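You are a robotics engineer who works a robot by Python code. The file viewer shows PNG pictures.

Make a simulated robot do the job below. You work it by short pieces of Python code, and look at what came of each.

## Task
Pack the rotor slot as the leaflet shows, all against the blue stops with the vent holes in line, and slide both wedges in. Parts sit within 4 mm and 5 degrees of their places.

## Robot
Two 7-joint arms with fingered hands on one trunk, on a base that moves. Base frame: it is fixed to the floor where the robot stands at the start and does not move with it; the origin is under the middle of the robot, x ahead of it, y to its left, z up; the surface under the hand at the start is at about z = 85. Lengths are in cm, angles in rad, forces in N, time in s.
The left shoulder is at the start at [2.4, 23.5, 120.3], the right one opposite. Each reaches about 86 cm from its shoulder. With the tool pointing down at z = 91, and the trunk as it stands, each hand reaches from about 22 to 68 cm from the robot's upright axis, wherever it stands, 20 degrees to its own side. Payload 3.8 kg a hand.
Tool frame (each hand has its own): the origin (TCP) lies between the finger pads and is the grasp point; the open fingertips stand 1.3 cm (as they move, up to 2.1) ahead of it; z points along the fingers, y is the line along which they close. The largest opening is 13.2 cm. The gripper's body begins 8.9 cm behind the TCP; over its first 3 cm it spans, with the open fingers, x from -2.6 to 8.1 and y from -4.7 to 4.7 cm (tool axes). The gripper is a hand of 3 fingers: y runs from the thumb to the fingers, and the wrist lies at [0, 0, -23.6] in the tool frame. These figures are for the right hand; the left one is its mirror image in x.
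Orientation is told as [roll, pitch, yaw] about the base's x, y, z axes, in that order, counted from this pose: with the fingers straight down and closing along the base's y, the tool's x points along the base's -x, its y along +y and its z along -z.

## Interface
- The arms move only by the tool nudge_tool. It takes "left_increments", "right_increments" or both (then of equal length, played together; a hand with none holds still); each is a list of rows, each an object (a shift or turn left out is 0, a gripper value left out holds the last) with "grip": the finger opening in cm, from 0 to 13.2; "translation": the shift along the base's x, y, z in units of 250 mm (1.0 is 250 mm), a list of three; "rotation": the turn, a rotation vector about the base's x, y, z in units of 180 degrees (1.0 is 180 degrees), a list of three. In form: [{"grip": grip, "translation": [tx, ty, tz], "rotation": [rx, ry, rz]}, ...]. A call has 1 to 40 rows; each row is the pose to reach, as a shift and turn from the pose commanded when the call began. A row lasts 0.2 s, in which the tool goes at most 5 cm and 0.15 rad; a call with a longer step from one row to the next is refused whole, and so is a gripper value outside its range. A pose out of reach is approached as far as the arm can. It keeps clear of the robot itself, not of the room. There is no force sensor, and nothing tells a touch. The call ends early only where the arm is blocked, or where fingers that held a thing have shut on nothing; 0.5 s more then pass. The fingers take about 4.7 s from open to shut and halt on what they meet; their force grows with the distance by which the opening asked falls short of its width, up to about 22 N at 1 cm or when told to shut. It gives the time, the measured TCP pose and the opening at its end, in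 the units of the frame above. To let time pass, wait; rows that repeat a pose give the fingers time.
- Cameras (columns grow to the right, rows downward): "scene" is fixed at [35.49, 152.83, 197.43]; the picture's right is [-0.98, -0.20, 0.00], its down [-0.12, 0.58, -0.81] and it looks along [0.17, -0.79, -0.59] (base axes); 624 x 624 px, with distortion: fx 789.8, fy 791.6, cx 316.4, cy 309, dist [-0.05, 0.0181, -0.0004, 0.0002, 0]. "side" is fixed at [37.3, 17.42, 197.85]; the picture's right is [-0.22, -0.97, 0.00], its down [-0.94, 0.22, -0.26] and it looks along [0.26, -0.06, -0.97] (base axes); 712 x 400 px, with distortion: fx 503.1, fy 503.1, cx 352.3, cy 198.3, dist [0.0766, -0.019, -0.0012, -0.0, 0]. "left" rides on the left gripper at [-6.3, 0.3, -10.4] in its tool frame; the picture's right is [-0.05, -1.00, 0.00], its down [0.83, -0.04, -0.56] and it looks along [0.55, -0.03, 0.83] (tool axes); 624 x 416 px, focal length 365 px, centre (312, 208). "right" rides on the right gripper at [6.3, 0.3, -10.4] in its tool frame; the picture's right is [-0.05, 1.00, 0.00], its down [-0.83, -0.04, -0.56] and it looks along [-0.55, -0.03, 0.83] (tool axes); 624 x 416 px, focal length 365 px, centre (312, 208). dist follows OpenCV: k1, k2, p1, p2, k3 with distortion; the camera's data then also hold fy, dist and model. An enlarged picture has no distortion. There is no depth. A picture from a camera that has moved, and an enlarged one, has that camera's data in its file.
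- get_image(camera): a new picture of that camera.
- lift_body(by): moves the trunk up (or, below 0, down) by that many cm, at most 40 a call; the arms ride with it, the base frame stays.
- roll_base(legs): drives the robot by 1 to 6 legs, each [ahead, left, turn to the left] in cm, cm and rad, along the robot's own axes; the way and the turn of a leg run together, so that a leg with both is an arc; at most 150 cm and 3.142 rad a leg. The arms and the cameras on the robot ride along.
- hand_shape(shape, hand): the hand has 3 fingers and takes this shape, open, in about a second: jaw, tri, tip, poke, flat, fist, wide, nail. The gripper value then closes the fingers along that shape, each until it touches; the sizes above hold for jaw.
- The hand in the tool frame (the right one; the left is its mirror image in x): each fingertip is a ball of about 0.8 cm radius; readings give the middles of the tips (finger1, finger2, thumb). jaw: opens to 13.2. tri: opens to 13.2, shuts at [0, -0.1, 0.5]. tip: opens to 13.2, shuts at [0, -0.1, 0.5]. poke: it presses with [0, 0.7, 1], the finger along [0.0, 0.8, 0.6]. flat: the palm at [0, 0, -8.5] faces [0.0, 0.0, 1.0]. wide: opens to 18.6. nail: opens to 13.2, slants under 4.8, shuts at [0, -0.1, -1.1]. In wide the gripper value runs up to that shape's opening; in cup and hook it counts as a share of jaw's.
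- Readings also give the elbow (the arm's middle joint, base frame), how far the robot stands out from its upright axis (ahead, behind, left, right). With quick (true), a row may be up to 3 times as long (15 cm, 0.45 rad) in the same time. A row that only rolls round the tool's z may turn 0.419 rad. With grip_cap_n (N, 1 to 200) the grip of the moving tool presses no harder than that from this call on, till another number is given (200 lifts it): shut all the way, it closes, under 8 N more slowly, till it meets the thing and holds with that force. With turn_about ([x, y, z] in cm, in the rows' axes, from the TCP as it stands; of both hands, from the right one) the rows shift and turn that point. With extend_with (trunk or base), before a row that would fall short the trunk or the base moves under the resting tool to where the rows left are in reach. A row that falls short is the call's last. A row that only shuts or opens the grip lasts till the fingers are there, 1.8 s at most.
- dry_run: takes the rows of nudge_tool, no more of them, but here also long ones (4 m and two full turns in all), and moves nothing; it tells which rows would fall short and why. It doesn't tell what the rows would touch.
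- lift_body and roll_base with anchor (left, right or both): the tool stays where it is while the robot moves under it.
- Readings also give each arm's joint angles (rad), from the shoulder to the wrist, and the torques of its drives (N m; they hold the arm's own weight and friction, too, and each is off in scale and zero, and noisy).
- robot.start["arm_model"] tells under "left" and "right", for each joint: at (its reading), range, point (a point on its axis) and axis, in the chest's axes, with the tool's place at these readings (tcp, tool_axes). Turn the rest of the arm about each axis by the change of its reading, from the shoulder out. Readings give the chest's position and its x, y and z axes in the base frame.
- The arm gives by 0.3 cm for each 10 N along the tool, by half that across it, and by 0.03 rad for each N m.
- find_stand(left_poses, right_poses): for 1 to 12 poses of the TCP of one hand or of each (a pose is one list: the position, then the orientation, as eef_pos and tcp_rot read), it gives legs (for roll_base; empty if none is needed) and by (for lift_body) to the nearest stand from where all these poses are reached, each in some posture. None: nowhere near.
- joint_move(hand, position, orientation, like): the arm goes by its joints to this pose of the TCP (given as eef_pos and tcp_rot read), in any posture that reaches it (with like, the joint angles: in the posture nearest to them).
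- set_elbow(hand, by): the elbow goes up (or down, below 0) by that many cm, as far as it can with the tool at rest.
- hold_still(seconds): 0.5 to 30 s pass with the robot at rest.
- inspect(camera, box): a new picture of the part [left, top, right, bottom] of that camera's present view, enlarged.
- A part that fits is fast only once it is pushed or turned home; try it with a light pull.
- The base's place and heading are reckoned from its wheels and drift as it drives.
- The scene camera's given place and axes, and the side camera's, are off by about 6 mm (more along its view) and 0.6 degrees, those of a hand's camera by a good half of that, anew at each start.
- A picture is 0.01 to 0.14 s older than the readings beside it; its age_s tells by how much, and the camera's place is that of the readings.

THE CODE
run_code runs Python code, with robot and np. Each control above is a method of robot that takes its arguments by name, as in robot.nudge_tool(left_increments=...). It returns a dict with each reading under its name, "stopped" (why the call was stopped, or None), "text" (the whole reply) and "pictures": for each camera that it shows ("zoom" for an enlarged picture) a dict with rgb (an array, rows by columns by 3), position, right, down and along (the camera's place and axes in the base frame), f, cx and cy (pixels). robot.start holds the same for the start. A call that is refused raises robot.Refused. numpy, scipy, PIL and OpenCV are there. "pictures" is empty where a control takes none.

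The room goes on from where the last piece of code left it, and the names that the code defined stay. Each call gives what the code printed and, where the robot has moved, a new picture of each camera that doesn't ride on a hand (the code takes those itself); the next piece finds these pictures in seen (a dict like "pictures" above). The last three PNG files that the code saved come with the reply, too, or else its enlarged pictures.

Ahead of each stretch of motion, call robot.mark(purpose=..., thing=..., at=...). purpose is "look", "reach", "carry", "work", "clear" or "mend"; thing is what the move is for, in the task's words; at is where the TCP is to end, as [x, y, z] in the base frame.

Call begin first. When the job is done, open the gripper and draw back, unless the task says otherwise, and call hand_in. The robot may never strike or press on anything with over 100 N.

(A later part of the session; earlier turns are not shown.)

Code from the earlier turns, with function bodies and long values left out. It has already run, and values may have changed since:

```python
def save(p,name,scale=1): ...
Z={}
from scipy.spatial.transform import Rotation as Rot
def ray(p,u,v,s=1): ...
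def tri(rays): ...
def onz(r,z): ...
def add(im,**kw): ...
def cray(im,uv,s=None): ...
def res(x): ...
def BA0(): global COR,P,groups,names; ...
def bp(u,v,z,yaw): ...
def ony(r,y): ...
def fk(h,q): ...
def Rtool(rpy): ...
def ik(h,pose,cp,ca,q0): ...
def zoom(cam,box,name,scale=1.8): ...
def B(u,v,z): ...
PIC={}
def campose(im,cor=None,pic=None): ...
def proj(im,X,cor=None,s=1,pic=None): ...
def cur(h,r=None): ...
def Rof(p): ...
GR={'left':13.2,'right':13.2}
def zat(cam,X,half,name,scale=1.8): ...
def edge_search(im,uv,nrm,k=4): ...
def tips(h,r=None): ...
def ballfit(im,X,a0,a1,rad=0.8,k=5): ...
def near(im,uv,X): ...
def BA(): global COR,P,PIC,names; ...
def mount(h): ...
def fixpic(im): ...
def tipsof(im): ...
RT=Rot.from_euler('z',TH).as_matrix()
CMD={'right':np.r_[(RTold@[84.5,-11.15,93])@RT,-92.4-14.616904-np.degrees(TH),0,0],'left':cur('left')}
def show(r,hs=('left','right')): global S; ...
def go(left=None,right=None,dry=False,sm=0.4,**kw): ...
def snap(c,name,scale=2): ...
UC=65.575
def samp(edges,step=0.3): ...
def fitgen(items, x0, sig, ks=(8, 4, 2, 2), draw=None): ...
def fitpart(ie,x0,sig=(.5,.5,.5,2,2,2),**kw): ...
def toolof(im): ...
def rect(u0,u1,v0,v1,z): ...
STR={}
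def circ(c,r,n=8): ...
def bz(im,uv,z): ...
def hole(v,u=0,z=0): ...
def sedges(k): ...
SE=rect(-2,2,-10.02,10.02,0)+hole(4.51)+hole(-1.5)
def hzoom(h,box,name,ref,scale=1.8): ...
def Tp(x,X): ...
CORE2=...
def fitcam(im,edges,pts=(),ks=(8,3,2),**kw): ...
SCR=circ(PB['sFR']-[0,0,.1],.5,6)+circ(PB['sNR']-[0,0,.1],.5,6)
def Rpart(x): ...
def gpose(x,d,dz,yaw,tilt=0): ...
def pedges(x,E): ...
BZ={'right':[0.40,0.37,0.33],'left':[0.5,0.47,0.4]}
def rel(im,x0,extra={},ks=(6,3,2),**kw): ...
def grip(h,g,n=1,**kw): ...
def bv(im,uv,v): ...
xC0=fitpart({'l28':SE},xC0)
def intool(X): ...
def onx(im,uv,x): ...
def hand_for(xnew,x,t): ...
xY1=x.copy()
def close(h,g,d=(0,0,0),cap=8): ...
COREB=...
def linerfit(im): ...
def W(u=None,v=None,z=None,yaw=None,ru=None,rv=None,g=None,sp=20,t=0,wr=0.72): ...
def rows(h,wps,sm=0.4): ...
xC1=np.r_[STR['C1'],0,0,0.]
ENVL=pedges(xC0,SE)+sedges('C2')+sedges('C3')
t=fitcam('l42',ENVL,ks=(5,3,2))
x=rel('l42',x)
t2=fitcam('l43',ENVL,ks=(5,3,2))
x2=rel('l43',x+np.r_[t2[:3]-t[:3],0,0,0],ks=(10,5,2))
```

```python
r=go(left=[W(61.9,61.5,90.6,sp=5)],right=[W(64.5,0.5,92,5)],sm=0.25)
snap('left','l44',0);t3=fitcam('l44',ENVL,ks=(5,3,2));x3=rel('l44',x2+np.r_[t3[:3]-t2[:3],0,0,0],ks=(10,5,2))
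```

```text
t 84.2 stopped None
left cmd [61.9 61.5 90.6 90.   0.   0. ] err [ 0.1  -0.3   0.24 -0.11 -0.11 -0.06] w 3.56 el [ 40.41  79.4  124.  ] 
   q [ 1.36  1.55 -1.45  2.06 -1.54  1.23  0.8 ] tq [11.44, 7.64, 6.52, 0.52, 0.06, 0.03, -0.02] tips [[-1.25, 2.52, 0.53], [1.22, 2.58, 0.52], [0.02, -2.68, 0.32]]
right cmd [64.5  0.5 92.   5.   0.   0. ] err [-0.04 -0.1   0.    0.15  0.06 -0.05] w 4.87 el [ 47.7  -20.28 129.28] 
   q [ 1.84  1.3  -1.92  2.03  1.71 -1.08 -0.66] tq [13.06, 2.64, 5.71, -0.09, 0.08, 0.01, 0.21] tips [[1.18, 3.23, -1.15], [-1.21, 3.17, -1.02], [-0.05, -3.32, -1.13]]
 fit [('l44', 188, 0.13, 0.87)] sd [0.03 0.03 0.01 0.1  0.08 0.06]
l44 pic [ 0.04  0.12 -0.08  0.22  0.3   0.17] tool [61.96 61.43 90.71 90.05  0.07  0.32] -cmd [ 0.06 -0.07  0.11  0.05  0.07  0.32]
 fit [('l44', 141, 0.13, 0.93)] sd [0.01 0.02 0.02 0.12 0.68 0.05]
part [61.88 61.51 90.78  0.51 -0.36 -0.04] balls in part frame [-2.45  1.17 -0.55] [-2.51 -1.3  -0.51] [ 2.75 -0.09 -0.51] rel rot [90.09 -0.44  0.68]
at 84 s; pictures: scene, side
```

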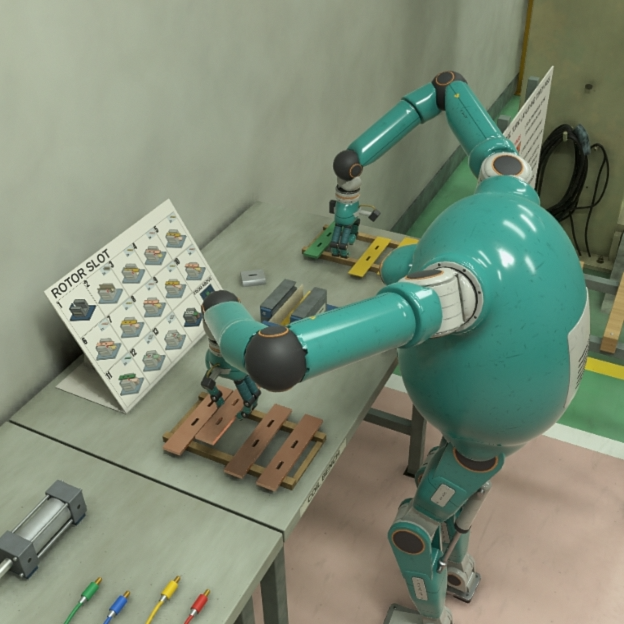

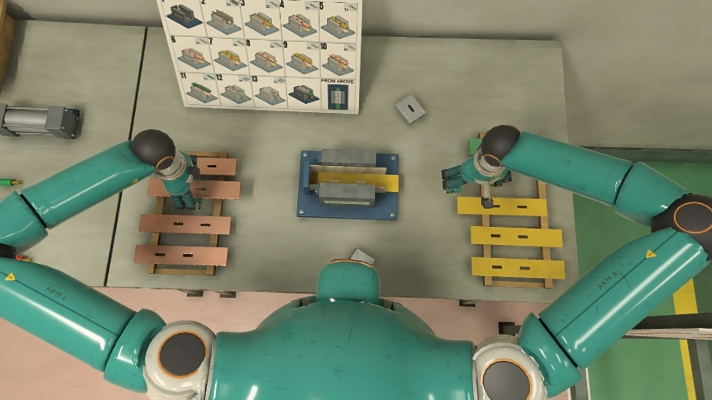

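```python
CMD['left'][:3]+=[0.05,0.04,0.09]
Lw=[W(63,54,97.2,sp=14),W(65.58,30,97.2,90.04,-0.5,0.3,sp=18),W(v=16.9,sp=14),W(z=95.6,sp=4)];Rw=[W(65.5,-1,91,90,20,0)]
go(left=Lw,right=Rw,sm=0.6,dry=True)
r=go(left=Lw,right=Rw,sm=0.6)
ENV=sedges('Y2')+sedges('Y3')+sedges('G')+pedges(xY1,SE)
snap('left','l45',0);t=fitcam('l45',COREB,ks=(8,3,2))
snap('right','r45',0);tr=fitcam('r45',CORE2+SCR,ks=(6,3,2))
zat('side',(UC,20,95),70,'s45',0)
x=rel('l45',x3+np.r_[t[:3]-t3[:3],-.5,.3,0],extra={'s45':SE},ks=(10,5,2),draw=True)
save(Z['r45'],'r45.png',2)
```

```text
20 every row is in reach
left fingertips at the last pose, as now bent (base frame): [[65.6, 1.6, 95.2], [64.9, -0.7, 95.2], [70.2, -0.9, 95.3]]
right fingertips at the last pose, as now bent (base frame): [[59.7, -18.0, 91.7], [60.3, -15.8, 92.4], [66.3, -18.6, 92.2]]
t 88.5 stopped None
left cmd [65.58 16.9  95.6  90.04 -0.5   0.3 ] err [-0.09 -0.35 -0.13 -0.1  -0.3   0.04] w 3.53 el [ 58.66  45.97 121.98] 
   q [ 1.77  0.32 -1.39  1.42 -1.48  1.46  1.44] tq [16.66, 6.47, 7.11, 0.84, -0.08, -0.17, 0.14] tips [[-1.25, 2.52, 0.53], [1.18, 2.56, 0.52], [0.02, -2.68, 0.32]]
right cmd [65.5 -1.  91.  90.  20.   0. ] err [ 0.05 -0.03  0.02  0.07 -0.12  0.02] w 4.87 el [ 42.92 -24.64 125.55] 
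   q [ 1.58  1.47 -1.73  1.91  2.   -0.92 -2.6 ] tq [12.14, 4.84, 5.68, 0.33, 0.23, 0.11, 0.23] tips [[1.18, 3.23, -1.15], [-1.21, 3.17, -1.02], [-0.05, -3.32, -1.13]]
 fit [('l45', 53, 0.25, 0.87)] sd [0.07 0.03 0.05 0.12 0.19 0.08]
l45 pic [ 0.06  0.04 -0.01  0.2   0.01  0.08] tool [65.63 16.75 95.44 90.05 -0.61  0.4 ] -cmd [ 0.05 -0.15 -0.16  0.01 -0.11  0.1 ]
 fit [('r45', 67, 0.23, 0.72)] sd [0.11 0.07 0.11 0.19 0.16 0.18]
r45 pic [0.   0.04 0.03 0.07 0.05 0.01] tool [65.48 -1.   90.97 90.11 19.97  0.06] -cmd [-0.02  0.   -0.03  0.11 -0.03  0.06]
 fit [('l45', 138, 0.18, 0.9), ('s45', 154, 0.21, 0.82)] sd [0.   0.01 0.01 0.1  0.41 0.04]
part [65.57 16.82 95.51 -0.17 -0.19  0.08] balls in part frame [-2.46  1.18 -0.55] [-2.5  -1.25 -0.5 ] [ 2.74 -0.09 -0.49] rel rot [89.97 -0.44  0.59]
at 89 s; pictures: scene, side, ov_l45.png, ov_s45.png, r45.png
```

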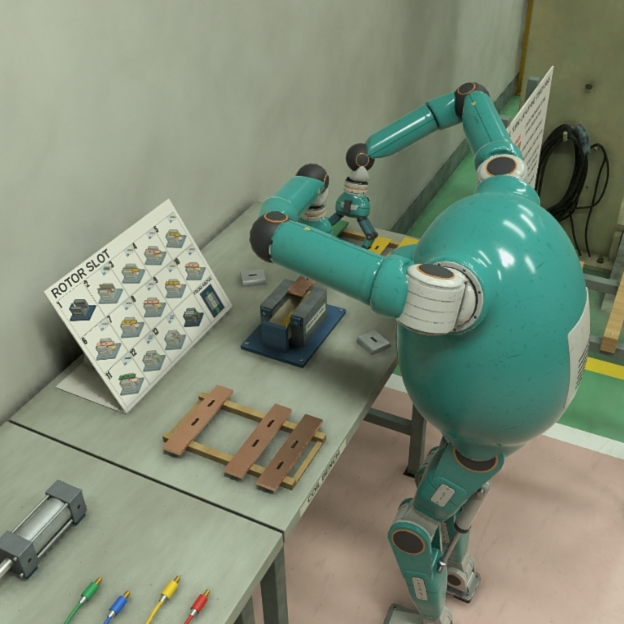

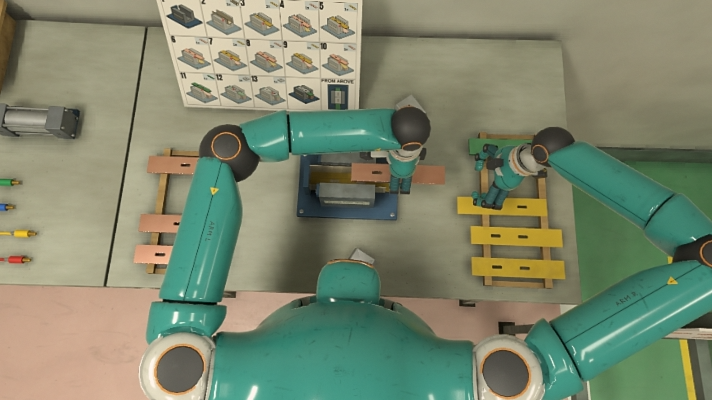

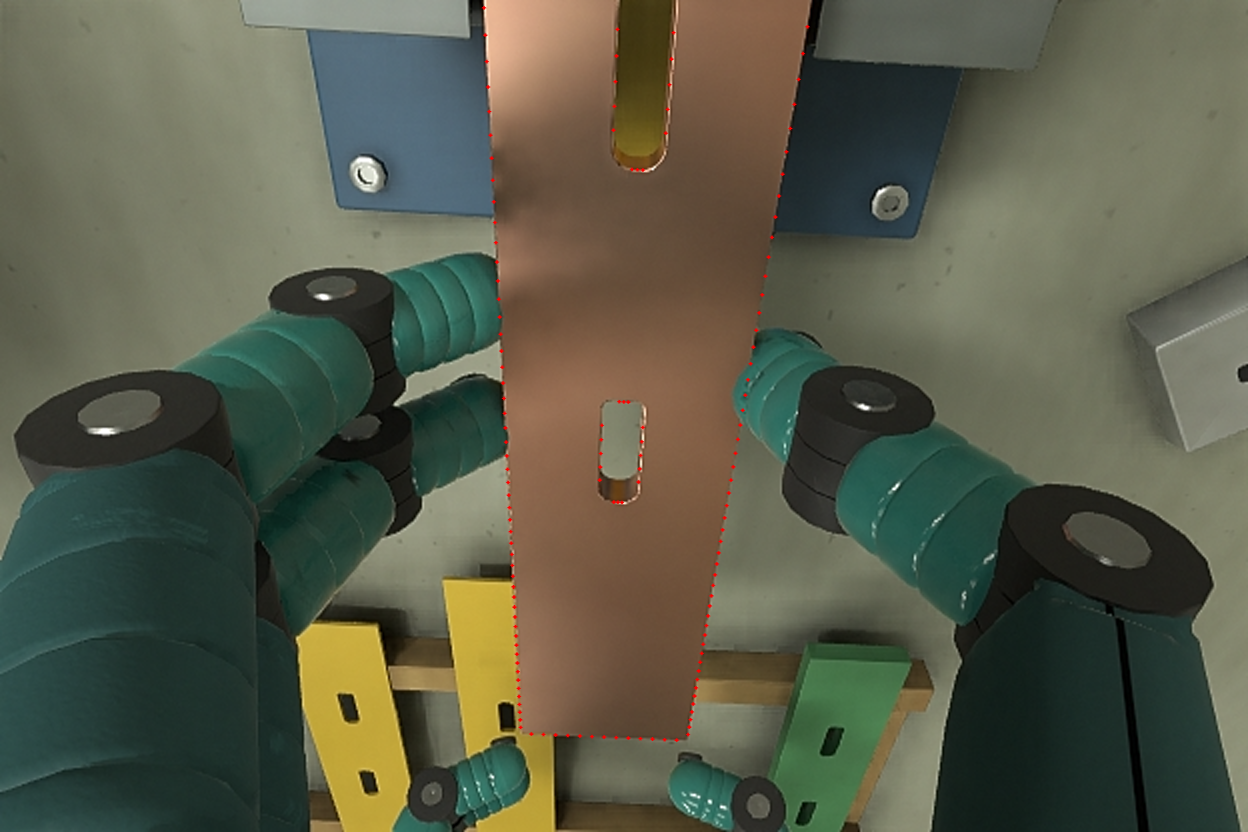

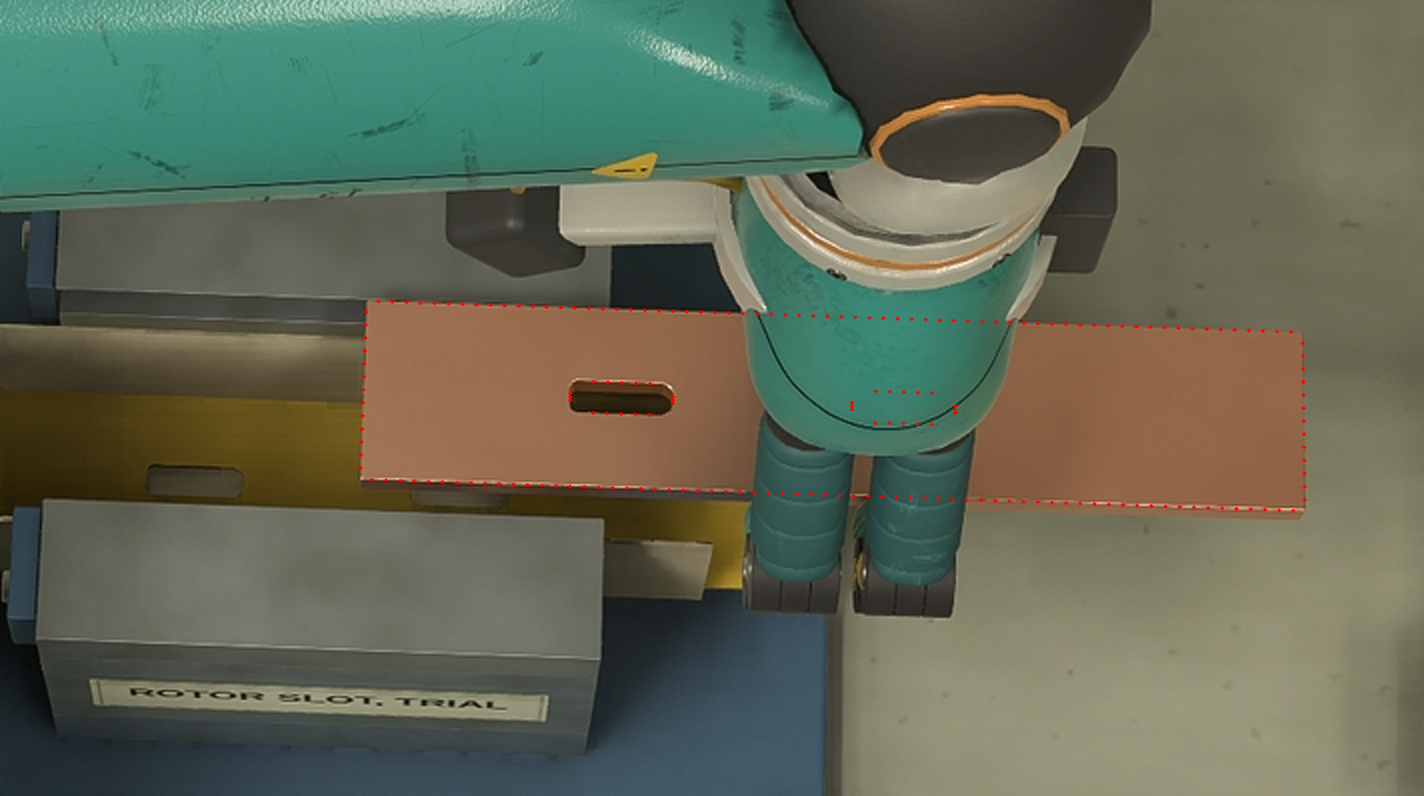

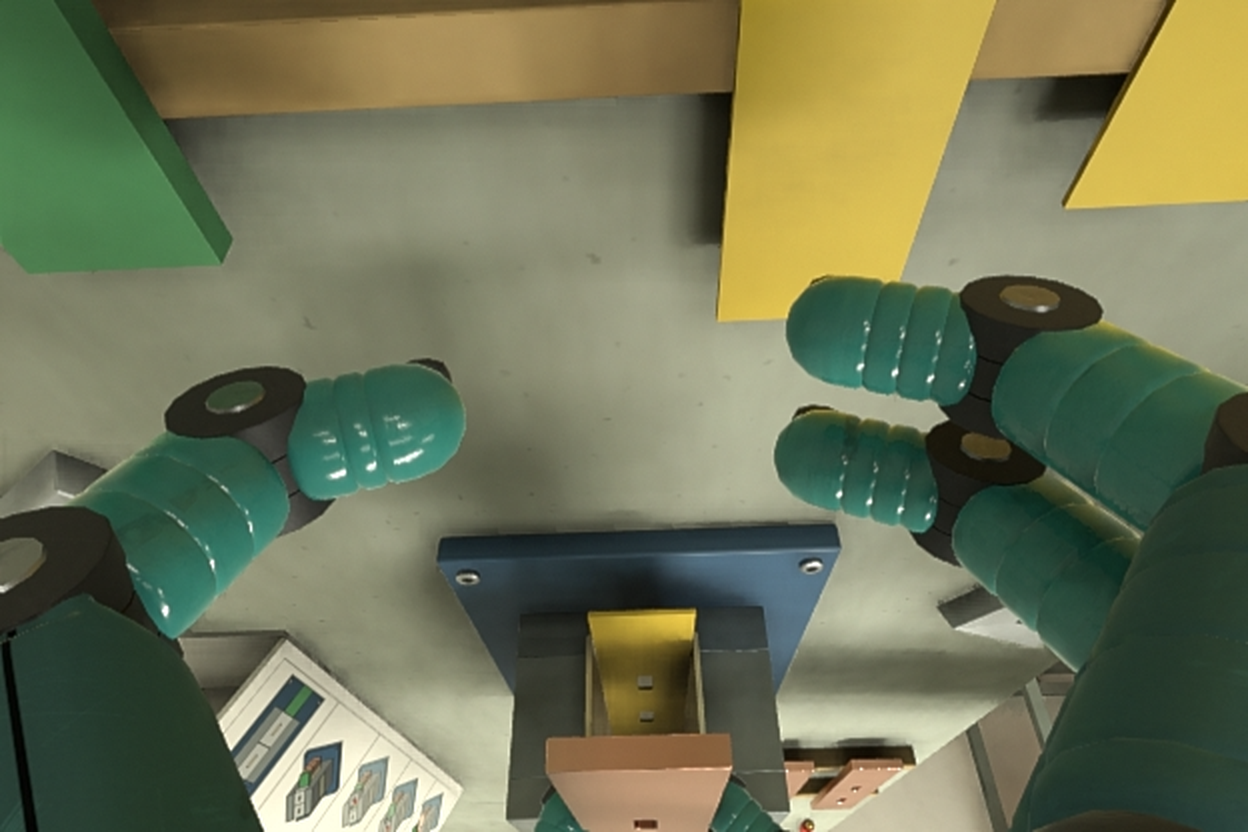

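```python
print('liner',linerfit('s40'))
r=go(left=[W(65.54,17.0,93.6,sp=6),W(z=92.6,sp=3)],sm=0.25)
snap('left','l46',0);t2=fitcam('l46',COREB+ENV,ks=(6,3,2));zat('side',(UC,20,92),70,'s46',0)
x2=rel('l46',x+np.r_[t2[:3]-t[:3],0,0,0],extra={'s46':SE},ks=(10,5,2))
assert abs(x2[3])<1.2 and abs(x2[4])<2
r=go(left=[W(65.54,17.15,92.6-(x2[2]-89.52),sp=6)],sm=0.25)
snap('left','l47',0);t3=fitcam('l47',COREB+ENV,ks=(6,3,2));zat('side',(UC,20,90),70,'s47',0)
x3=rel('l47',x2+np.r_[t3[:3]-t2[:3],0,0,0],extra={'s47':SE},ks=(10,5,2),draw=True)
snap('right','r47')
```

```text
fit [('s40', 54, 0.09, 0.98)] sd [0.01 0.08]
liner [65.54 -0.05]
t 90.0 stopped None
left cmd [65.54 17.   92.6  90.04 -0.5   0.3 ] err [ 0.03 -0.04  0.22 -0.1  -0.3   0.16] w 3.53 el [ 58.71  46.14 120.23] 
   q [ 1.73  0.31 -1.42  1.42 -1.51  1.42  1.44] tq [16.39, 5.36, 6.97, 0.61, -0.04, -0.14, 0.02] tips [[-1.25, 2.52, 0.53], [1.18, 2.56, 0.52], [0.02, -2.68, 0.32]]
 fit [('l46', 283, 0.14, 0.89)] sd [0.02 0.01 0.02 0.03 0.06 0.03]
l46 pic [ 0.06 -0.01 -0.11  0.03  0.11  0.08] tool [65.67 17.01 92.6  90.01 -0.8   0.54] -cmd [ 0.13  0.01 -0.   -0.03 -0.3   0.24]
 fit [('l46', 134, 0.31, 0.81), ('s46', 146, 0.35, 0.6)] sd [0.   0.01 0.02 0.15 0.57 0.04]
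part [65.61 17.09 92.71  0.13  1.35 -0.05] balls in part frame [-2.46  1.17 -0.66] [-2.5  -1.26 -0.59] [ 2.74 -0.1  -0.47] rel rot [90.06 -0.93 -0.81]
t 91.2 stopped None
left cmd [65.54 17.15 89.41 90.04 -0.5   0.3 ] err [ 0.05 -0.21  0.01 -0.21 -0.3   0.05] w 3.53 el [ 59.07  45.95 118.36] 
   q [ 1.68  0.29 -1.46  1.4  -1.56  1.37  1.44] tq [16.04, 5.28, 7.05, 0.65, -0.11, -0.14, 0.03] tips [[-1.25, 2.52, 0.53], [1.18, 2.56, 0.52], [0.02, -2.68, 0.32]]
 fit [('l47', 109, 0.17, 0.78)] sd [0.05 0.02 0.04 0.07 0.11 0.07]
l47 pic [-0.07  0.06 -0.02  0.06  0.09  0.25] tool [65.6  17.1  89.37 90.08 -0.73  0.46] -cmd [ 0.06 -0.05 -0.04  0.04 -0.23  0.16]
 fit [('l47', 142, 0.28, 0.76), ('s47', 118, 0.27, 0.81)] sd [0.   0.01 0.02 0.11 0.52 0.04]
part [65.54 17.17 89.5   0.06 -0.09  0.08] balls in part frame [-2.47  1.17 -0.62] [-2.5  -1.26 -0.56] [ 2.74 -0.1  -0.55] rel rot [90.   -0.79  0.55]
at 91 s; pictures: scene, side, ov_l47.png, ov_s47.png, r47.png
```

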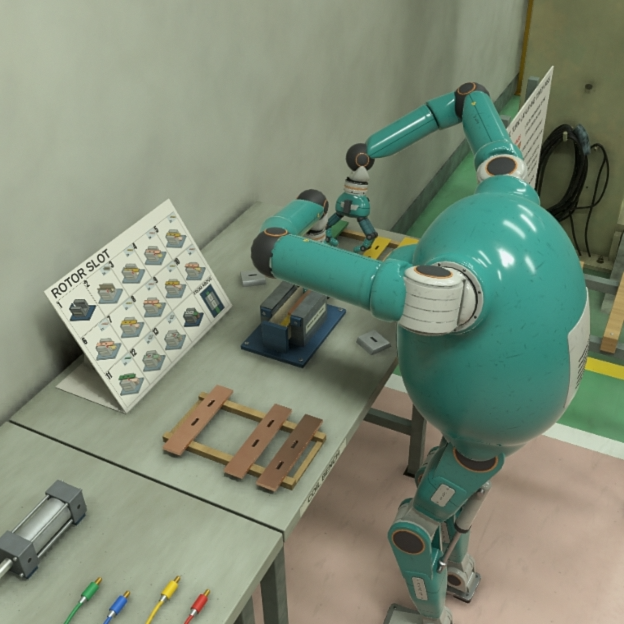

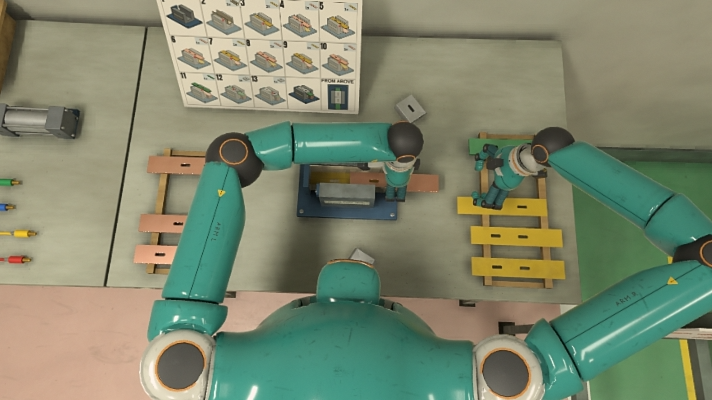

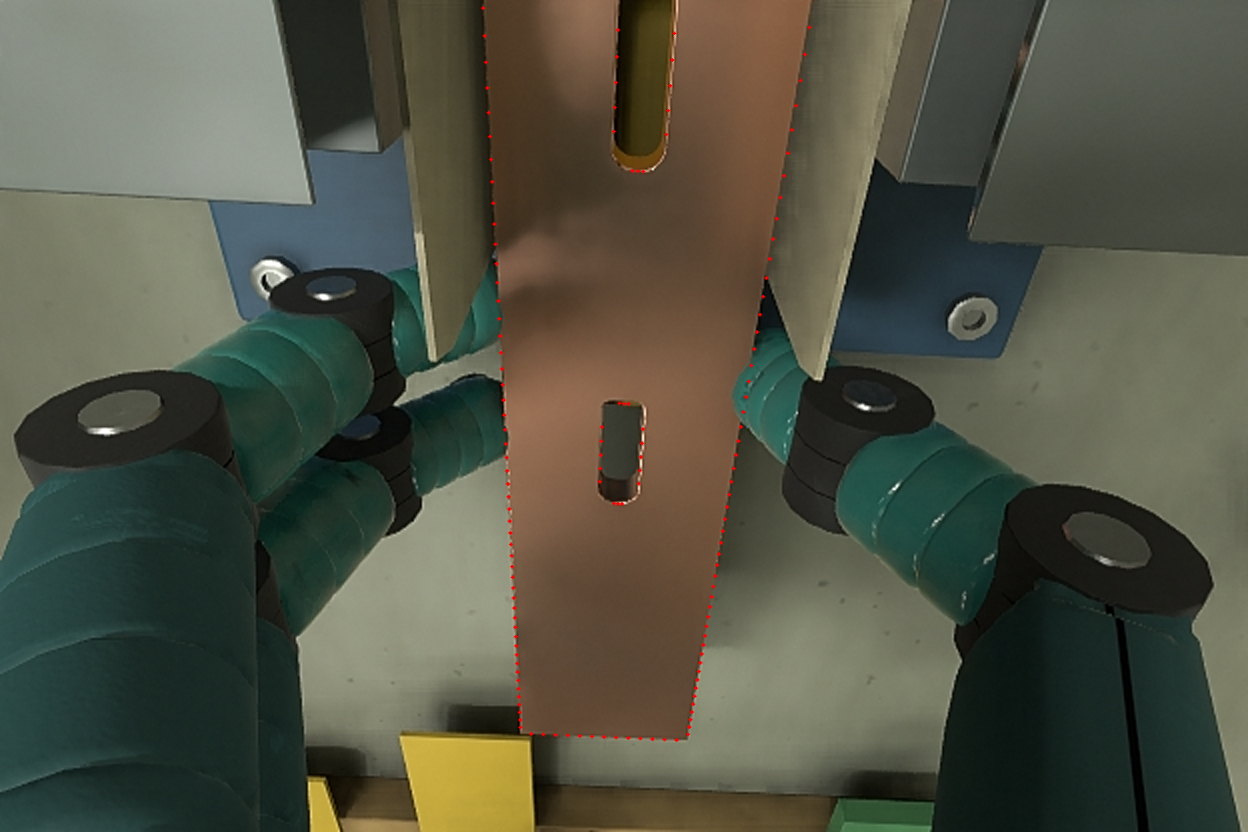

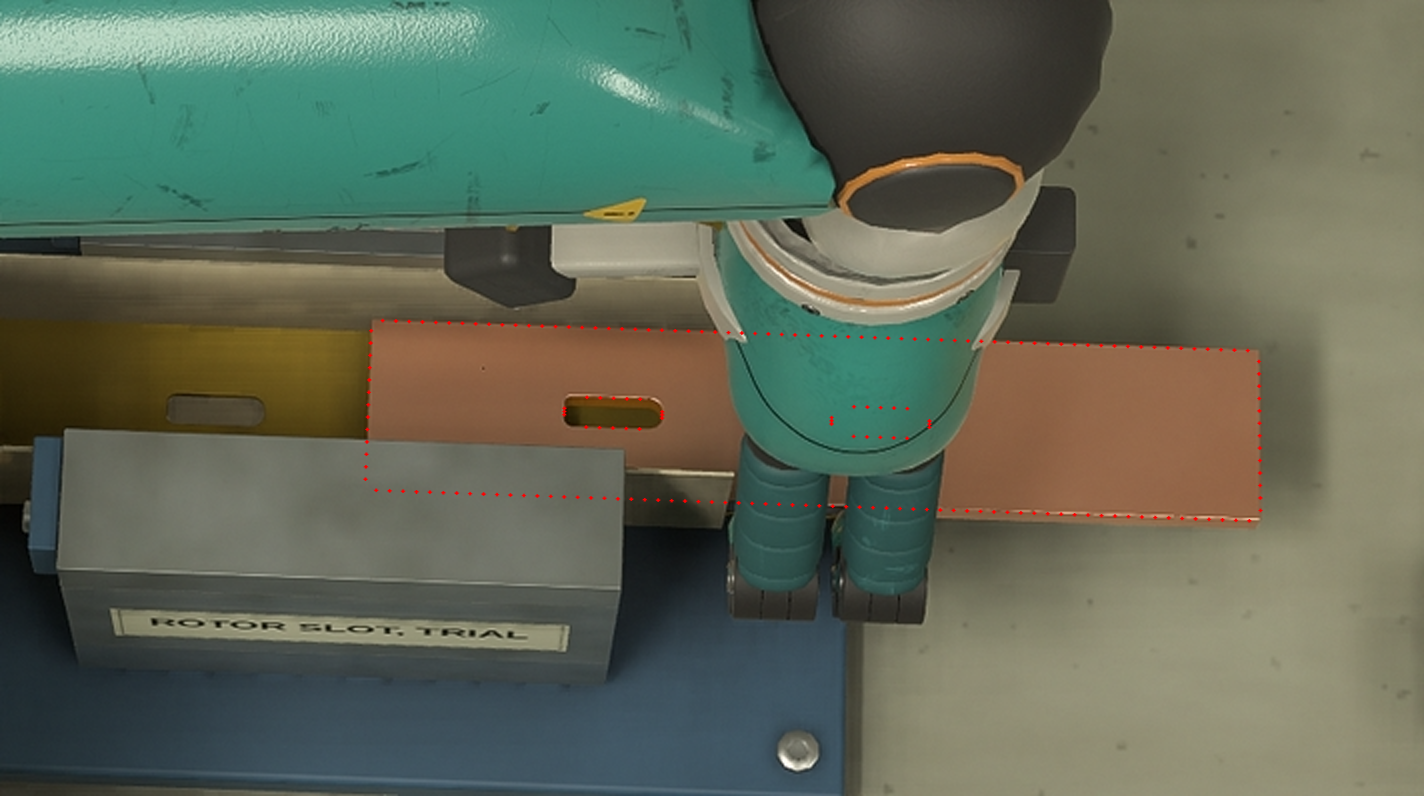

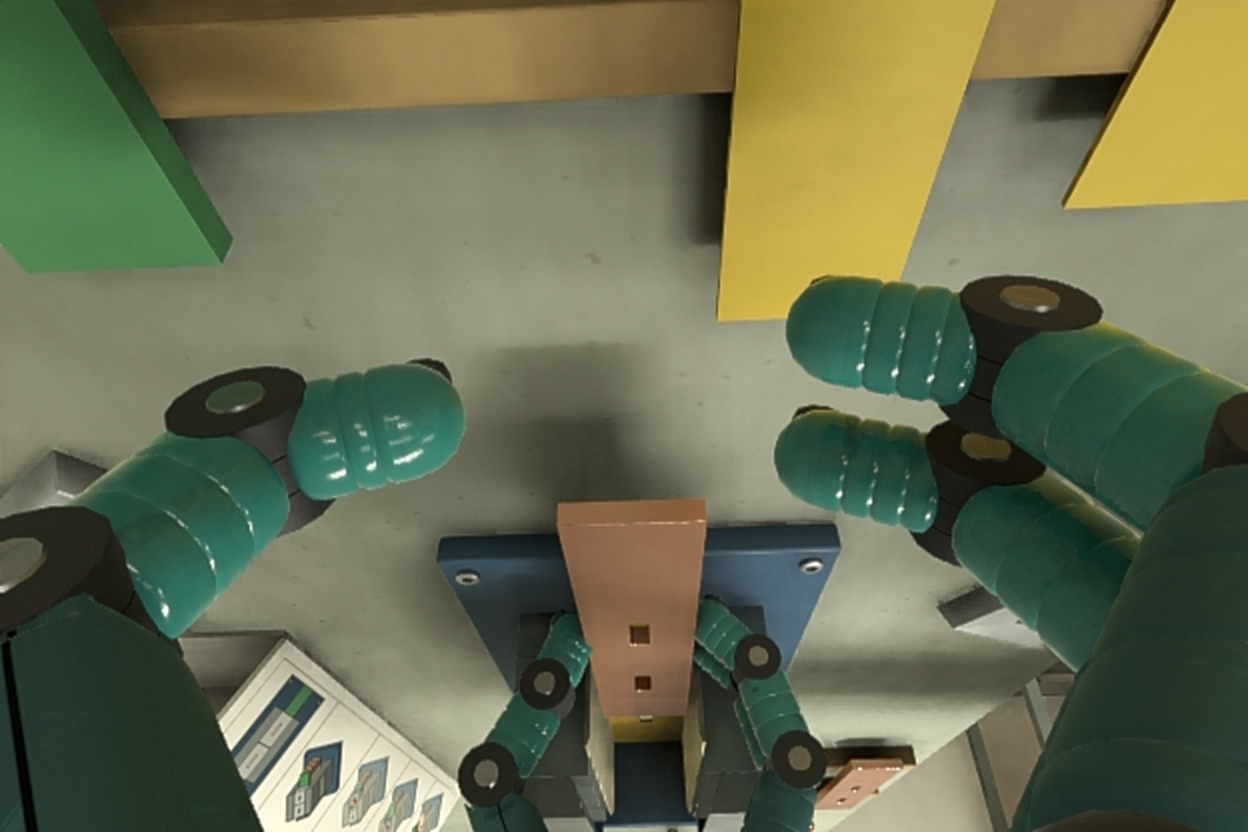

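```python
Rw=[W(65.56,4.5,88.1,sp=12),W(v=9.23,z=88.07,sp=8)]
go(right=Rw,dry=True)
robot.mark(purpose='reach',thing='first copper bar, rear end',at=B(65.56,9.23,88.07))
r=go(right=Rw,sm=0.35)
BZ['right']=[-1.1,-1.1,-1.15]
snap('right','r48',0);t=fitcam('r48',CORE2+SCR,ks=(6,3,2));x=rel('r48',x3,ks=(8,4,2),draw=True)
snap('left','l48')
```

```text
8 every row is in reach
right fingertips at the last pose, as now bent (base frame): [[62.3, -8.1, 88.7], [62.9, -5.9, 89.5], [68.9, -8.7, 89.2]]
t 93.1 stopped None
right cmd [65.56  9.23 88.07 90.   20.    0.  ] err [-0.09  0.17 -0.05  0.07 -0.12  0.02] w 4.87 el [ 49.7  -19.99 123.87] 
   q [ 1.6   1.22 -1.76  1.96  1.81 -0.8  -2.24] tq [14.18, 5.45, 5.32, 0.71, 0.08, 0.27, 0.25] tips [[1.18, 3.23, -1.15], [-1.21, 3.17, -1.02], [-0.05, -3.32, -1.13]]
 fit [('r48', 32, 0.69, 0.59)] sd [0.09 0.08 0.08 0.25 0.18 0.22]
r48 pic [-0.06 -0.07  0.08  0.06  0.05  0.03] tool [65.41  9.31 88.02 90.13 19.97  0.06] -cmd [-0.15  0.08 -0.05  0.13 -0.03  0.06]
 fit [('r48', 185, 0.1, 0.94)] sd [0.01 0.03 0.01 0.09 0.58 0.05]
part [65.49 17.03 89.5  -0.26 -0.27 -0.25] balls in part frame [-3.26 -9.22 -0.87] [-3.22 -6.98 -0.05] [ 3.28 -8.04 -0.43] rel rot [90.39 20.22  0.42]
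at 93 s; pictures: scene, side, ov_r48.png, l48.png
```

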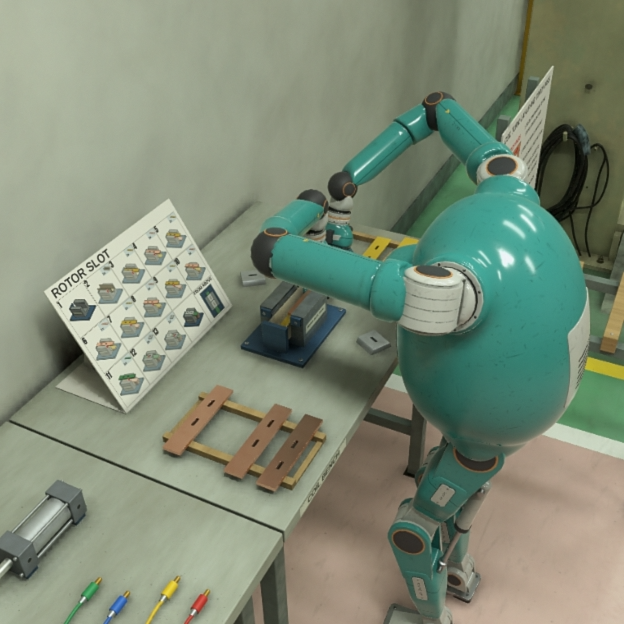

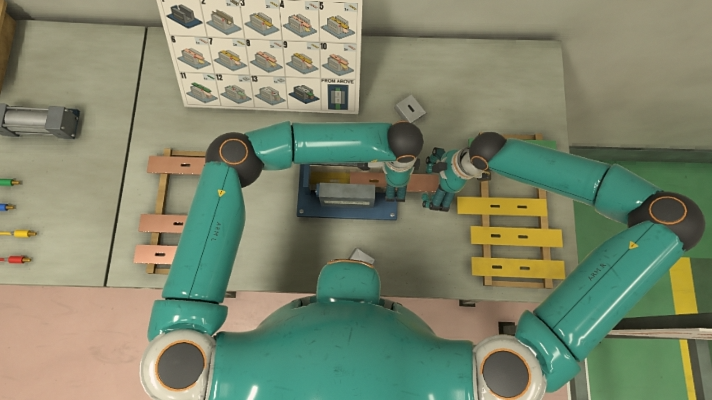

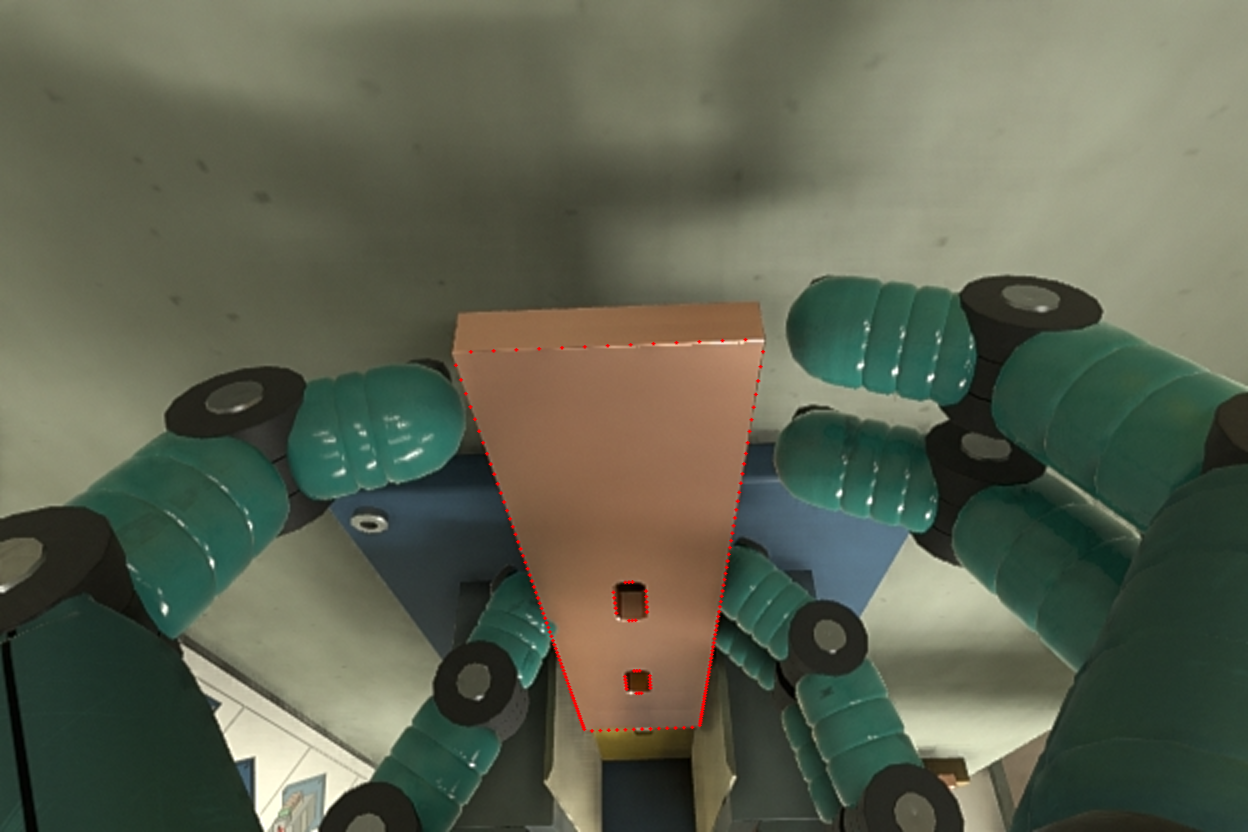

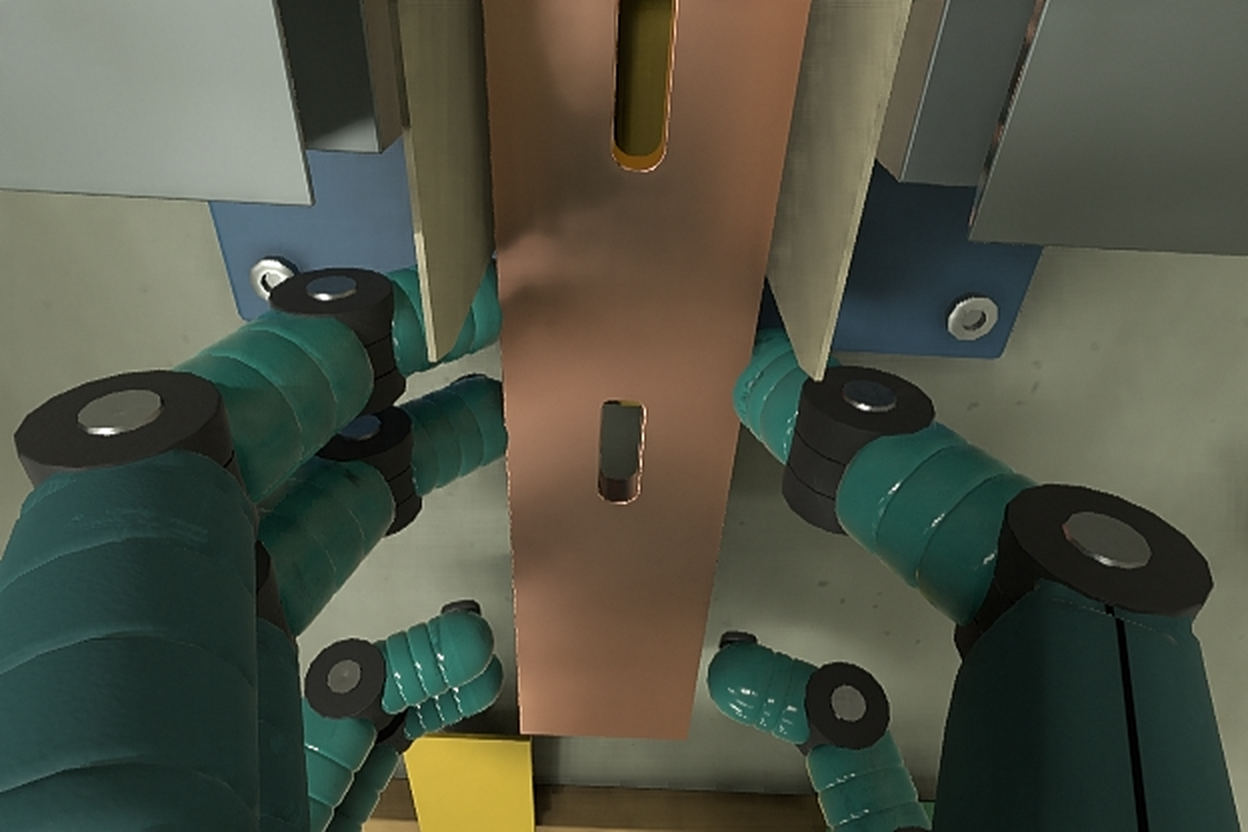

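```python
r=close('right',2.6,cap=14)
snap('right','r49',0);PIC['r49']=PIC['r48'];x=rel('r49',x,ks=(8,4,2))
assert 3.2<r['right_gripper_width']<3.9 and abs(x[3])<2
robot.mark(purpose='clear',thing='first copper bar',at=B(65.54,17.15,97.5))
r=grip('left',5.2)
snap('right','r50',0);PIC['r50']=PIC['r48'];x=rel('r50',x,ks=(8,4,2),draw=True)
```

```text
t 94.6 stopped None
right cmd [65.56  9.23 88.07 90.   20.    0.  ] err [-0.07  0.15 -0.07  0.19  0.05 -0.1 ] w 3.38 el [ 49.7  -19.99 123.87] 
   q [ 1.6   1.22 -1.76  1.96  1.81 -0.8  -2.25] tq [13.61, 4.82, 5.76, 0.33, 0.15, 0.33, 0.18] tips [[1.16, 2.38, -1.1], [-1.27, 2.4, -1.1], [-0.04, -2.77, -1.2]]
 fit [('r49', 175, 0.1, 0.93)] sd [0.01 0.03 0.01 0.09 0.64 0.05]
part [65.5  17.02 89.53 -0.77  0.23 -0.12] balls in part frame [-2.42 -9.18 -1.02] [-2.46 -6.91 -0.16] [ 2.72 -8.05 -0.52] rel rot [90.32 20.84 -0.21]
t 95.8 stopped None
left cmd [65.54 17.15 89.41 90.04 -0.5   0.3 ] err [ 0.06 -0.23  0.02 -0.1  -0.3  -0.01] w 5.1 el [ 59.07  45.95 118.36] 
   q [ 1.68  0.29 -1.46  1.4  -1.56  1.37  1.44] tq [14.92, 5.0, 5.38, 0.78, -0.05, -0.1, 0.1] tips [[-1.16, 3.35, 0.46], [1.27, 3.38, 0.46], [-0.04, -3.48, 0.43]]
 fit [('r50', 181, 0.1, 0.94)] sd [0.01 0.03 0.01 0.09 0.57 0.04]
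part [65.48 17.08 89.48 -0.28  0.05 -0.09] balls in part frame [-2.44 -9.21 -0.95] [-2.47 -6.94 -0.1 ] [ 2.71 -8.08 -0.47] rel rot [90.31 20.34 -0.01]
at 96 s; pictures: scene, side, ov_r50.png
```

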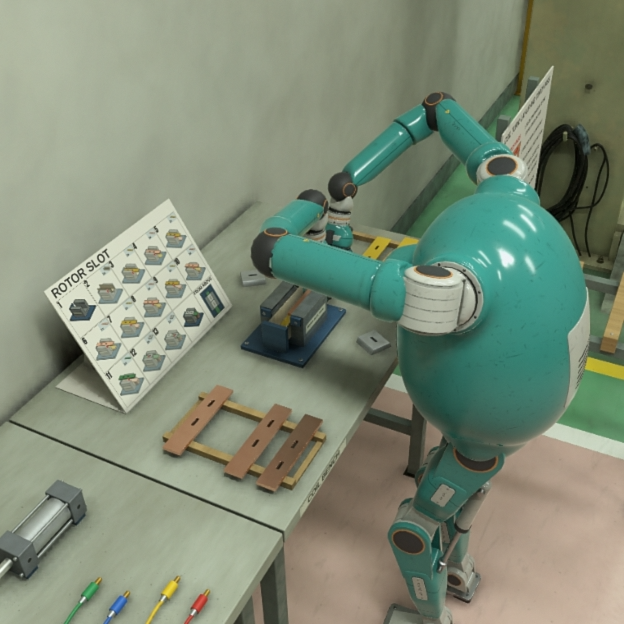

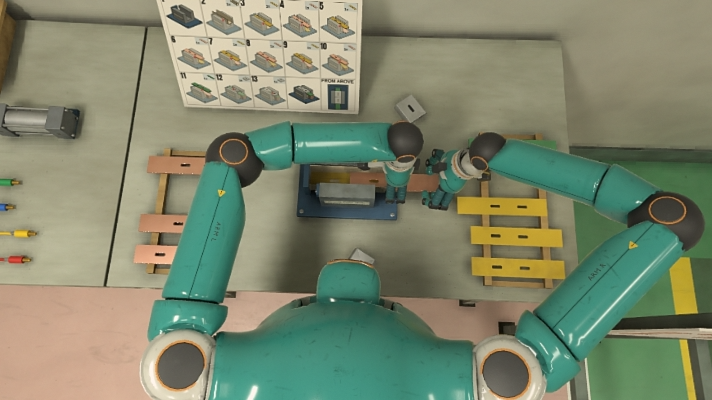

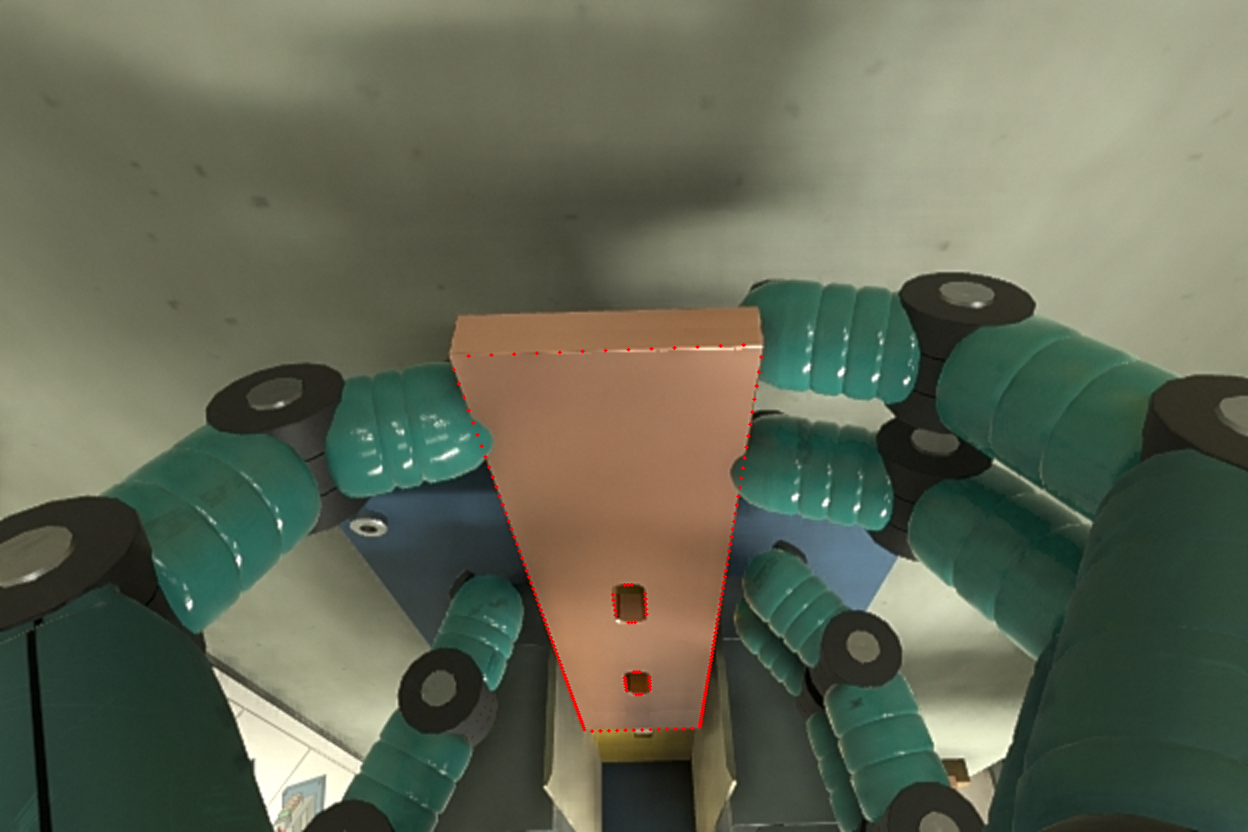

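```python
robot.mark(purpose='work',thing='first copper bar, into the slot',at=B(65.58,14.43,87.87))
r=go(left=[W(v=17.4,z=97.5,ru=0,rv=0,sp=12),W(60,40,97.5),W(47.55,62.6,95),W(z=90,sp=12)],right=[W(t=1.2),W(65.58,13.8,88.05,sp=5),W(v=14.43,z=87.87,sp=3)],sm=0.4)
snap('right','r51',0);t=fitcam('r51',CORE2+SCR,ks=(6,3,2));zat('side',(UC,24,90),70,'s51',0)
x=rel('r51',np.array([65.54,22.35,89.28,0,0,0]),extra={'s51':SE},ks=(8,4,2),draw=True)
```

```text
t 101.4 stopped None
left cmd [47.55 62.6  90.   90.04  0.    0.  ] err [ 0.07 -0.3   0.    0.02 -0.11  0.11] w 5.12 el [ 29.35  81.71 127.16] 
   q [ 0.2   1.89 -0.42  2.49 -1.64  1.11  0.92] tq [4.29, 10.96, 3.92, 1.11, -0.13, 0.04, 0.11] tips [[-1.16, 3.35, 0.46], [1.27, 3.38, 0.46], [-0.04, -3.48, 0.43]]
right cmd [65.58 14.43 87.87 90.   20.    0.  ] err [ 0.01  0.01 -0.06  0.21  0.05 -0.04] w 3.36 el [ 52.69 -16.55 123.84] 
   q [ 1.64  1.09 -1.76  1.94  1.76 -0.78 -2.09] tq [15.9, 5.14, 6.56, 0.92, 0.18, 0.5, 0.31] tips [[1.16, 2.38, -1.1], [-1.18, 2.49, -0.89], [0.07, -2.66, -1.3]]
 fit [('r51', 12, 0.63, 0.58)] sd [0.08 0.06 0.08 0.27 0.27 0.26]
r51 pic [-0.07  0.    0.06  0.05  0.02  0.07] tool [65.58 14.46 87.83 90.3  20.09  0.01] -cmd [-0.    0.03 -0.04  0.3   0.09  0.01]
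 fit [('r51', 175, 0.29, 0.77), ('s51', 126, 0.74, 0.52)] sd [0.01 0.01 0.01 0.1  0.51 0.05]
part [65.61 22.26 89.42 -0.21  2.84  0.1 ] balls in part frame [-2.37 -9.27 -1.11] [-2.53 -7.08 -0.3 ] [ 2.64 -8.25 -0.43] rel rot [90.19 20.3  -2.87]
at 101 s; pictures: scene, side, ov_r51.png, ov_s51.png
```

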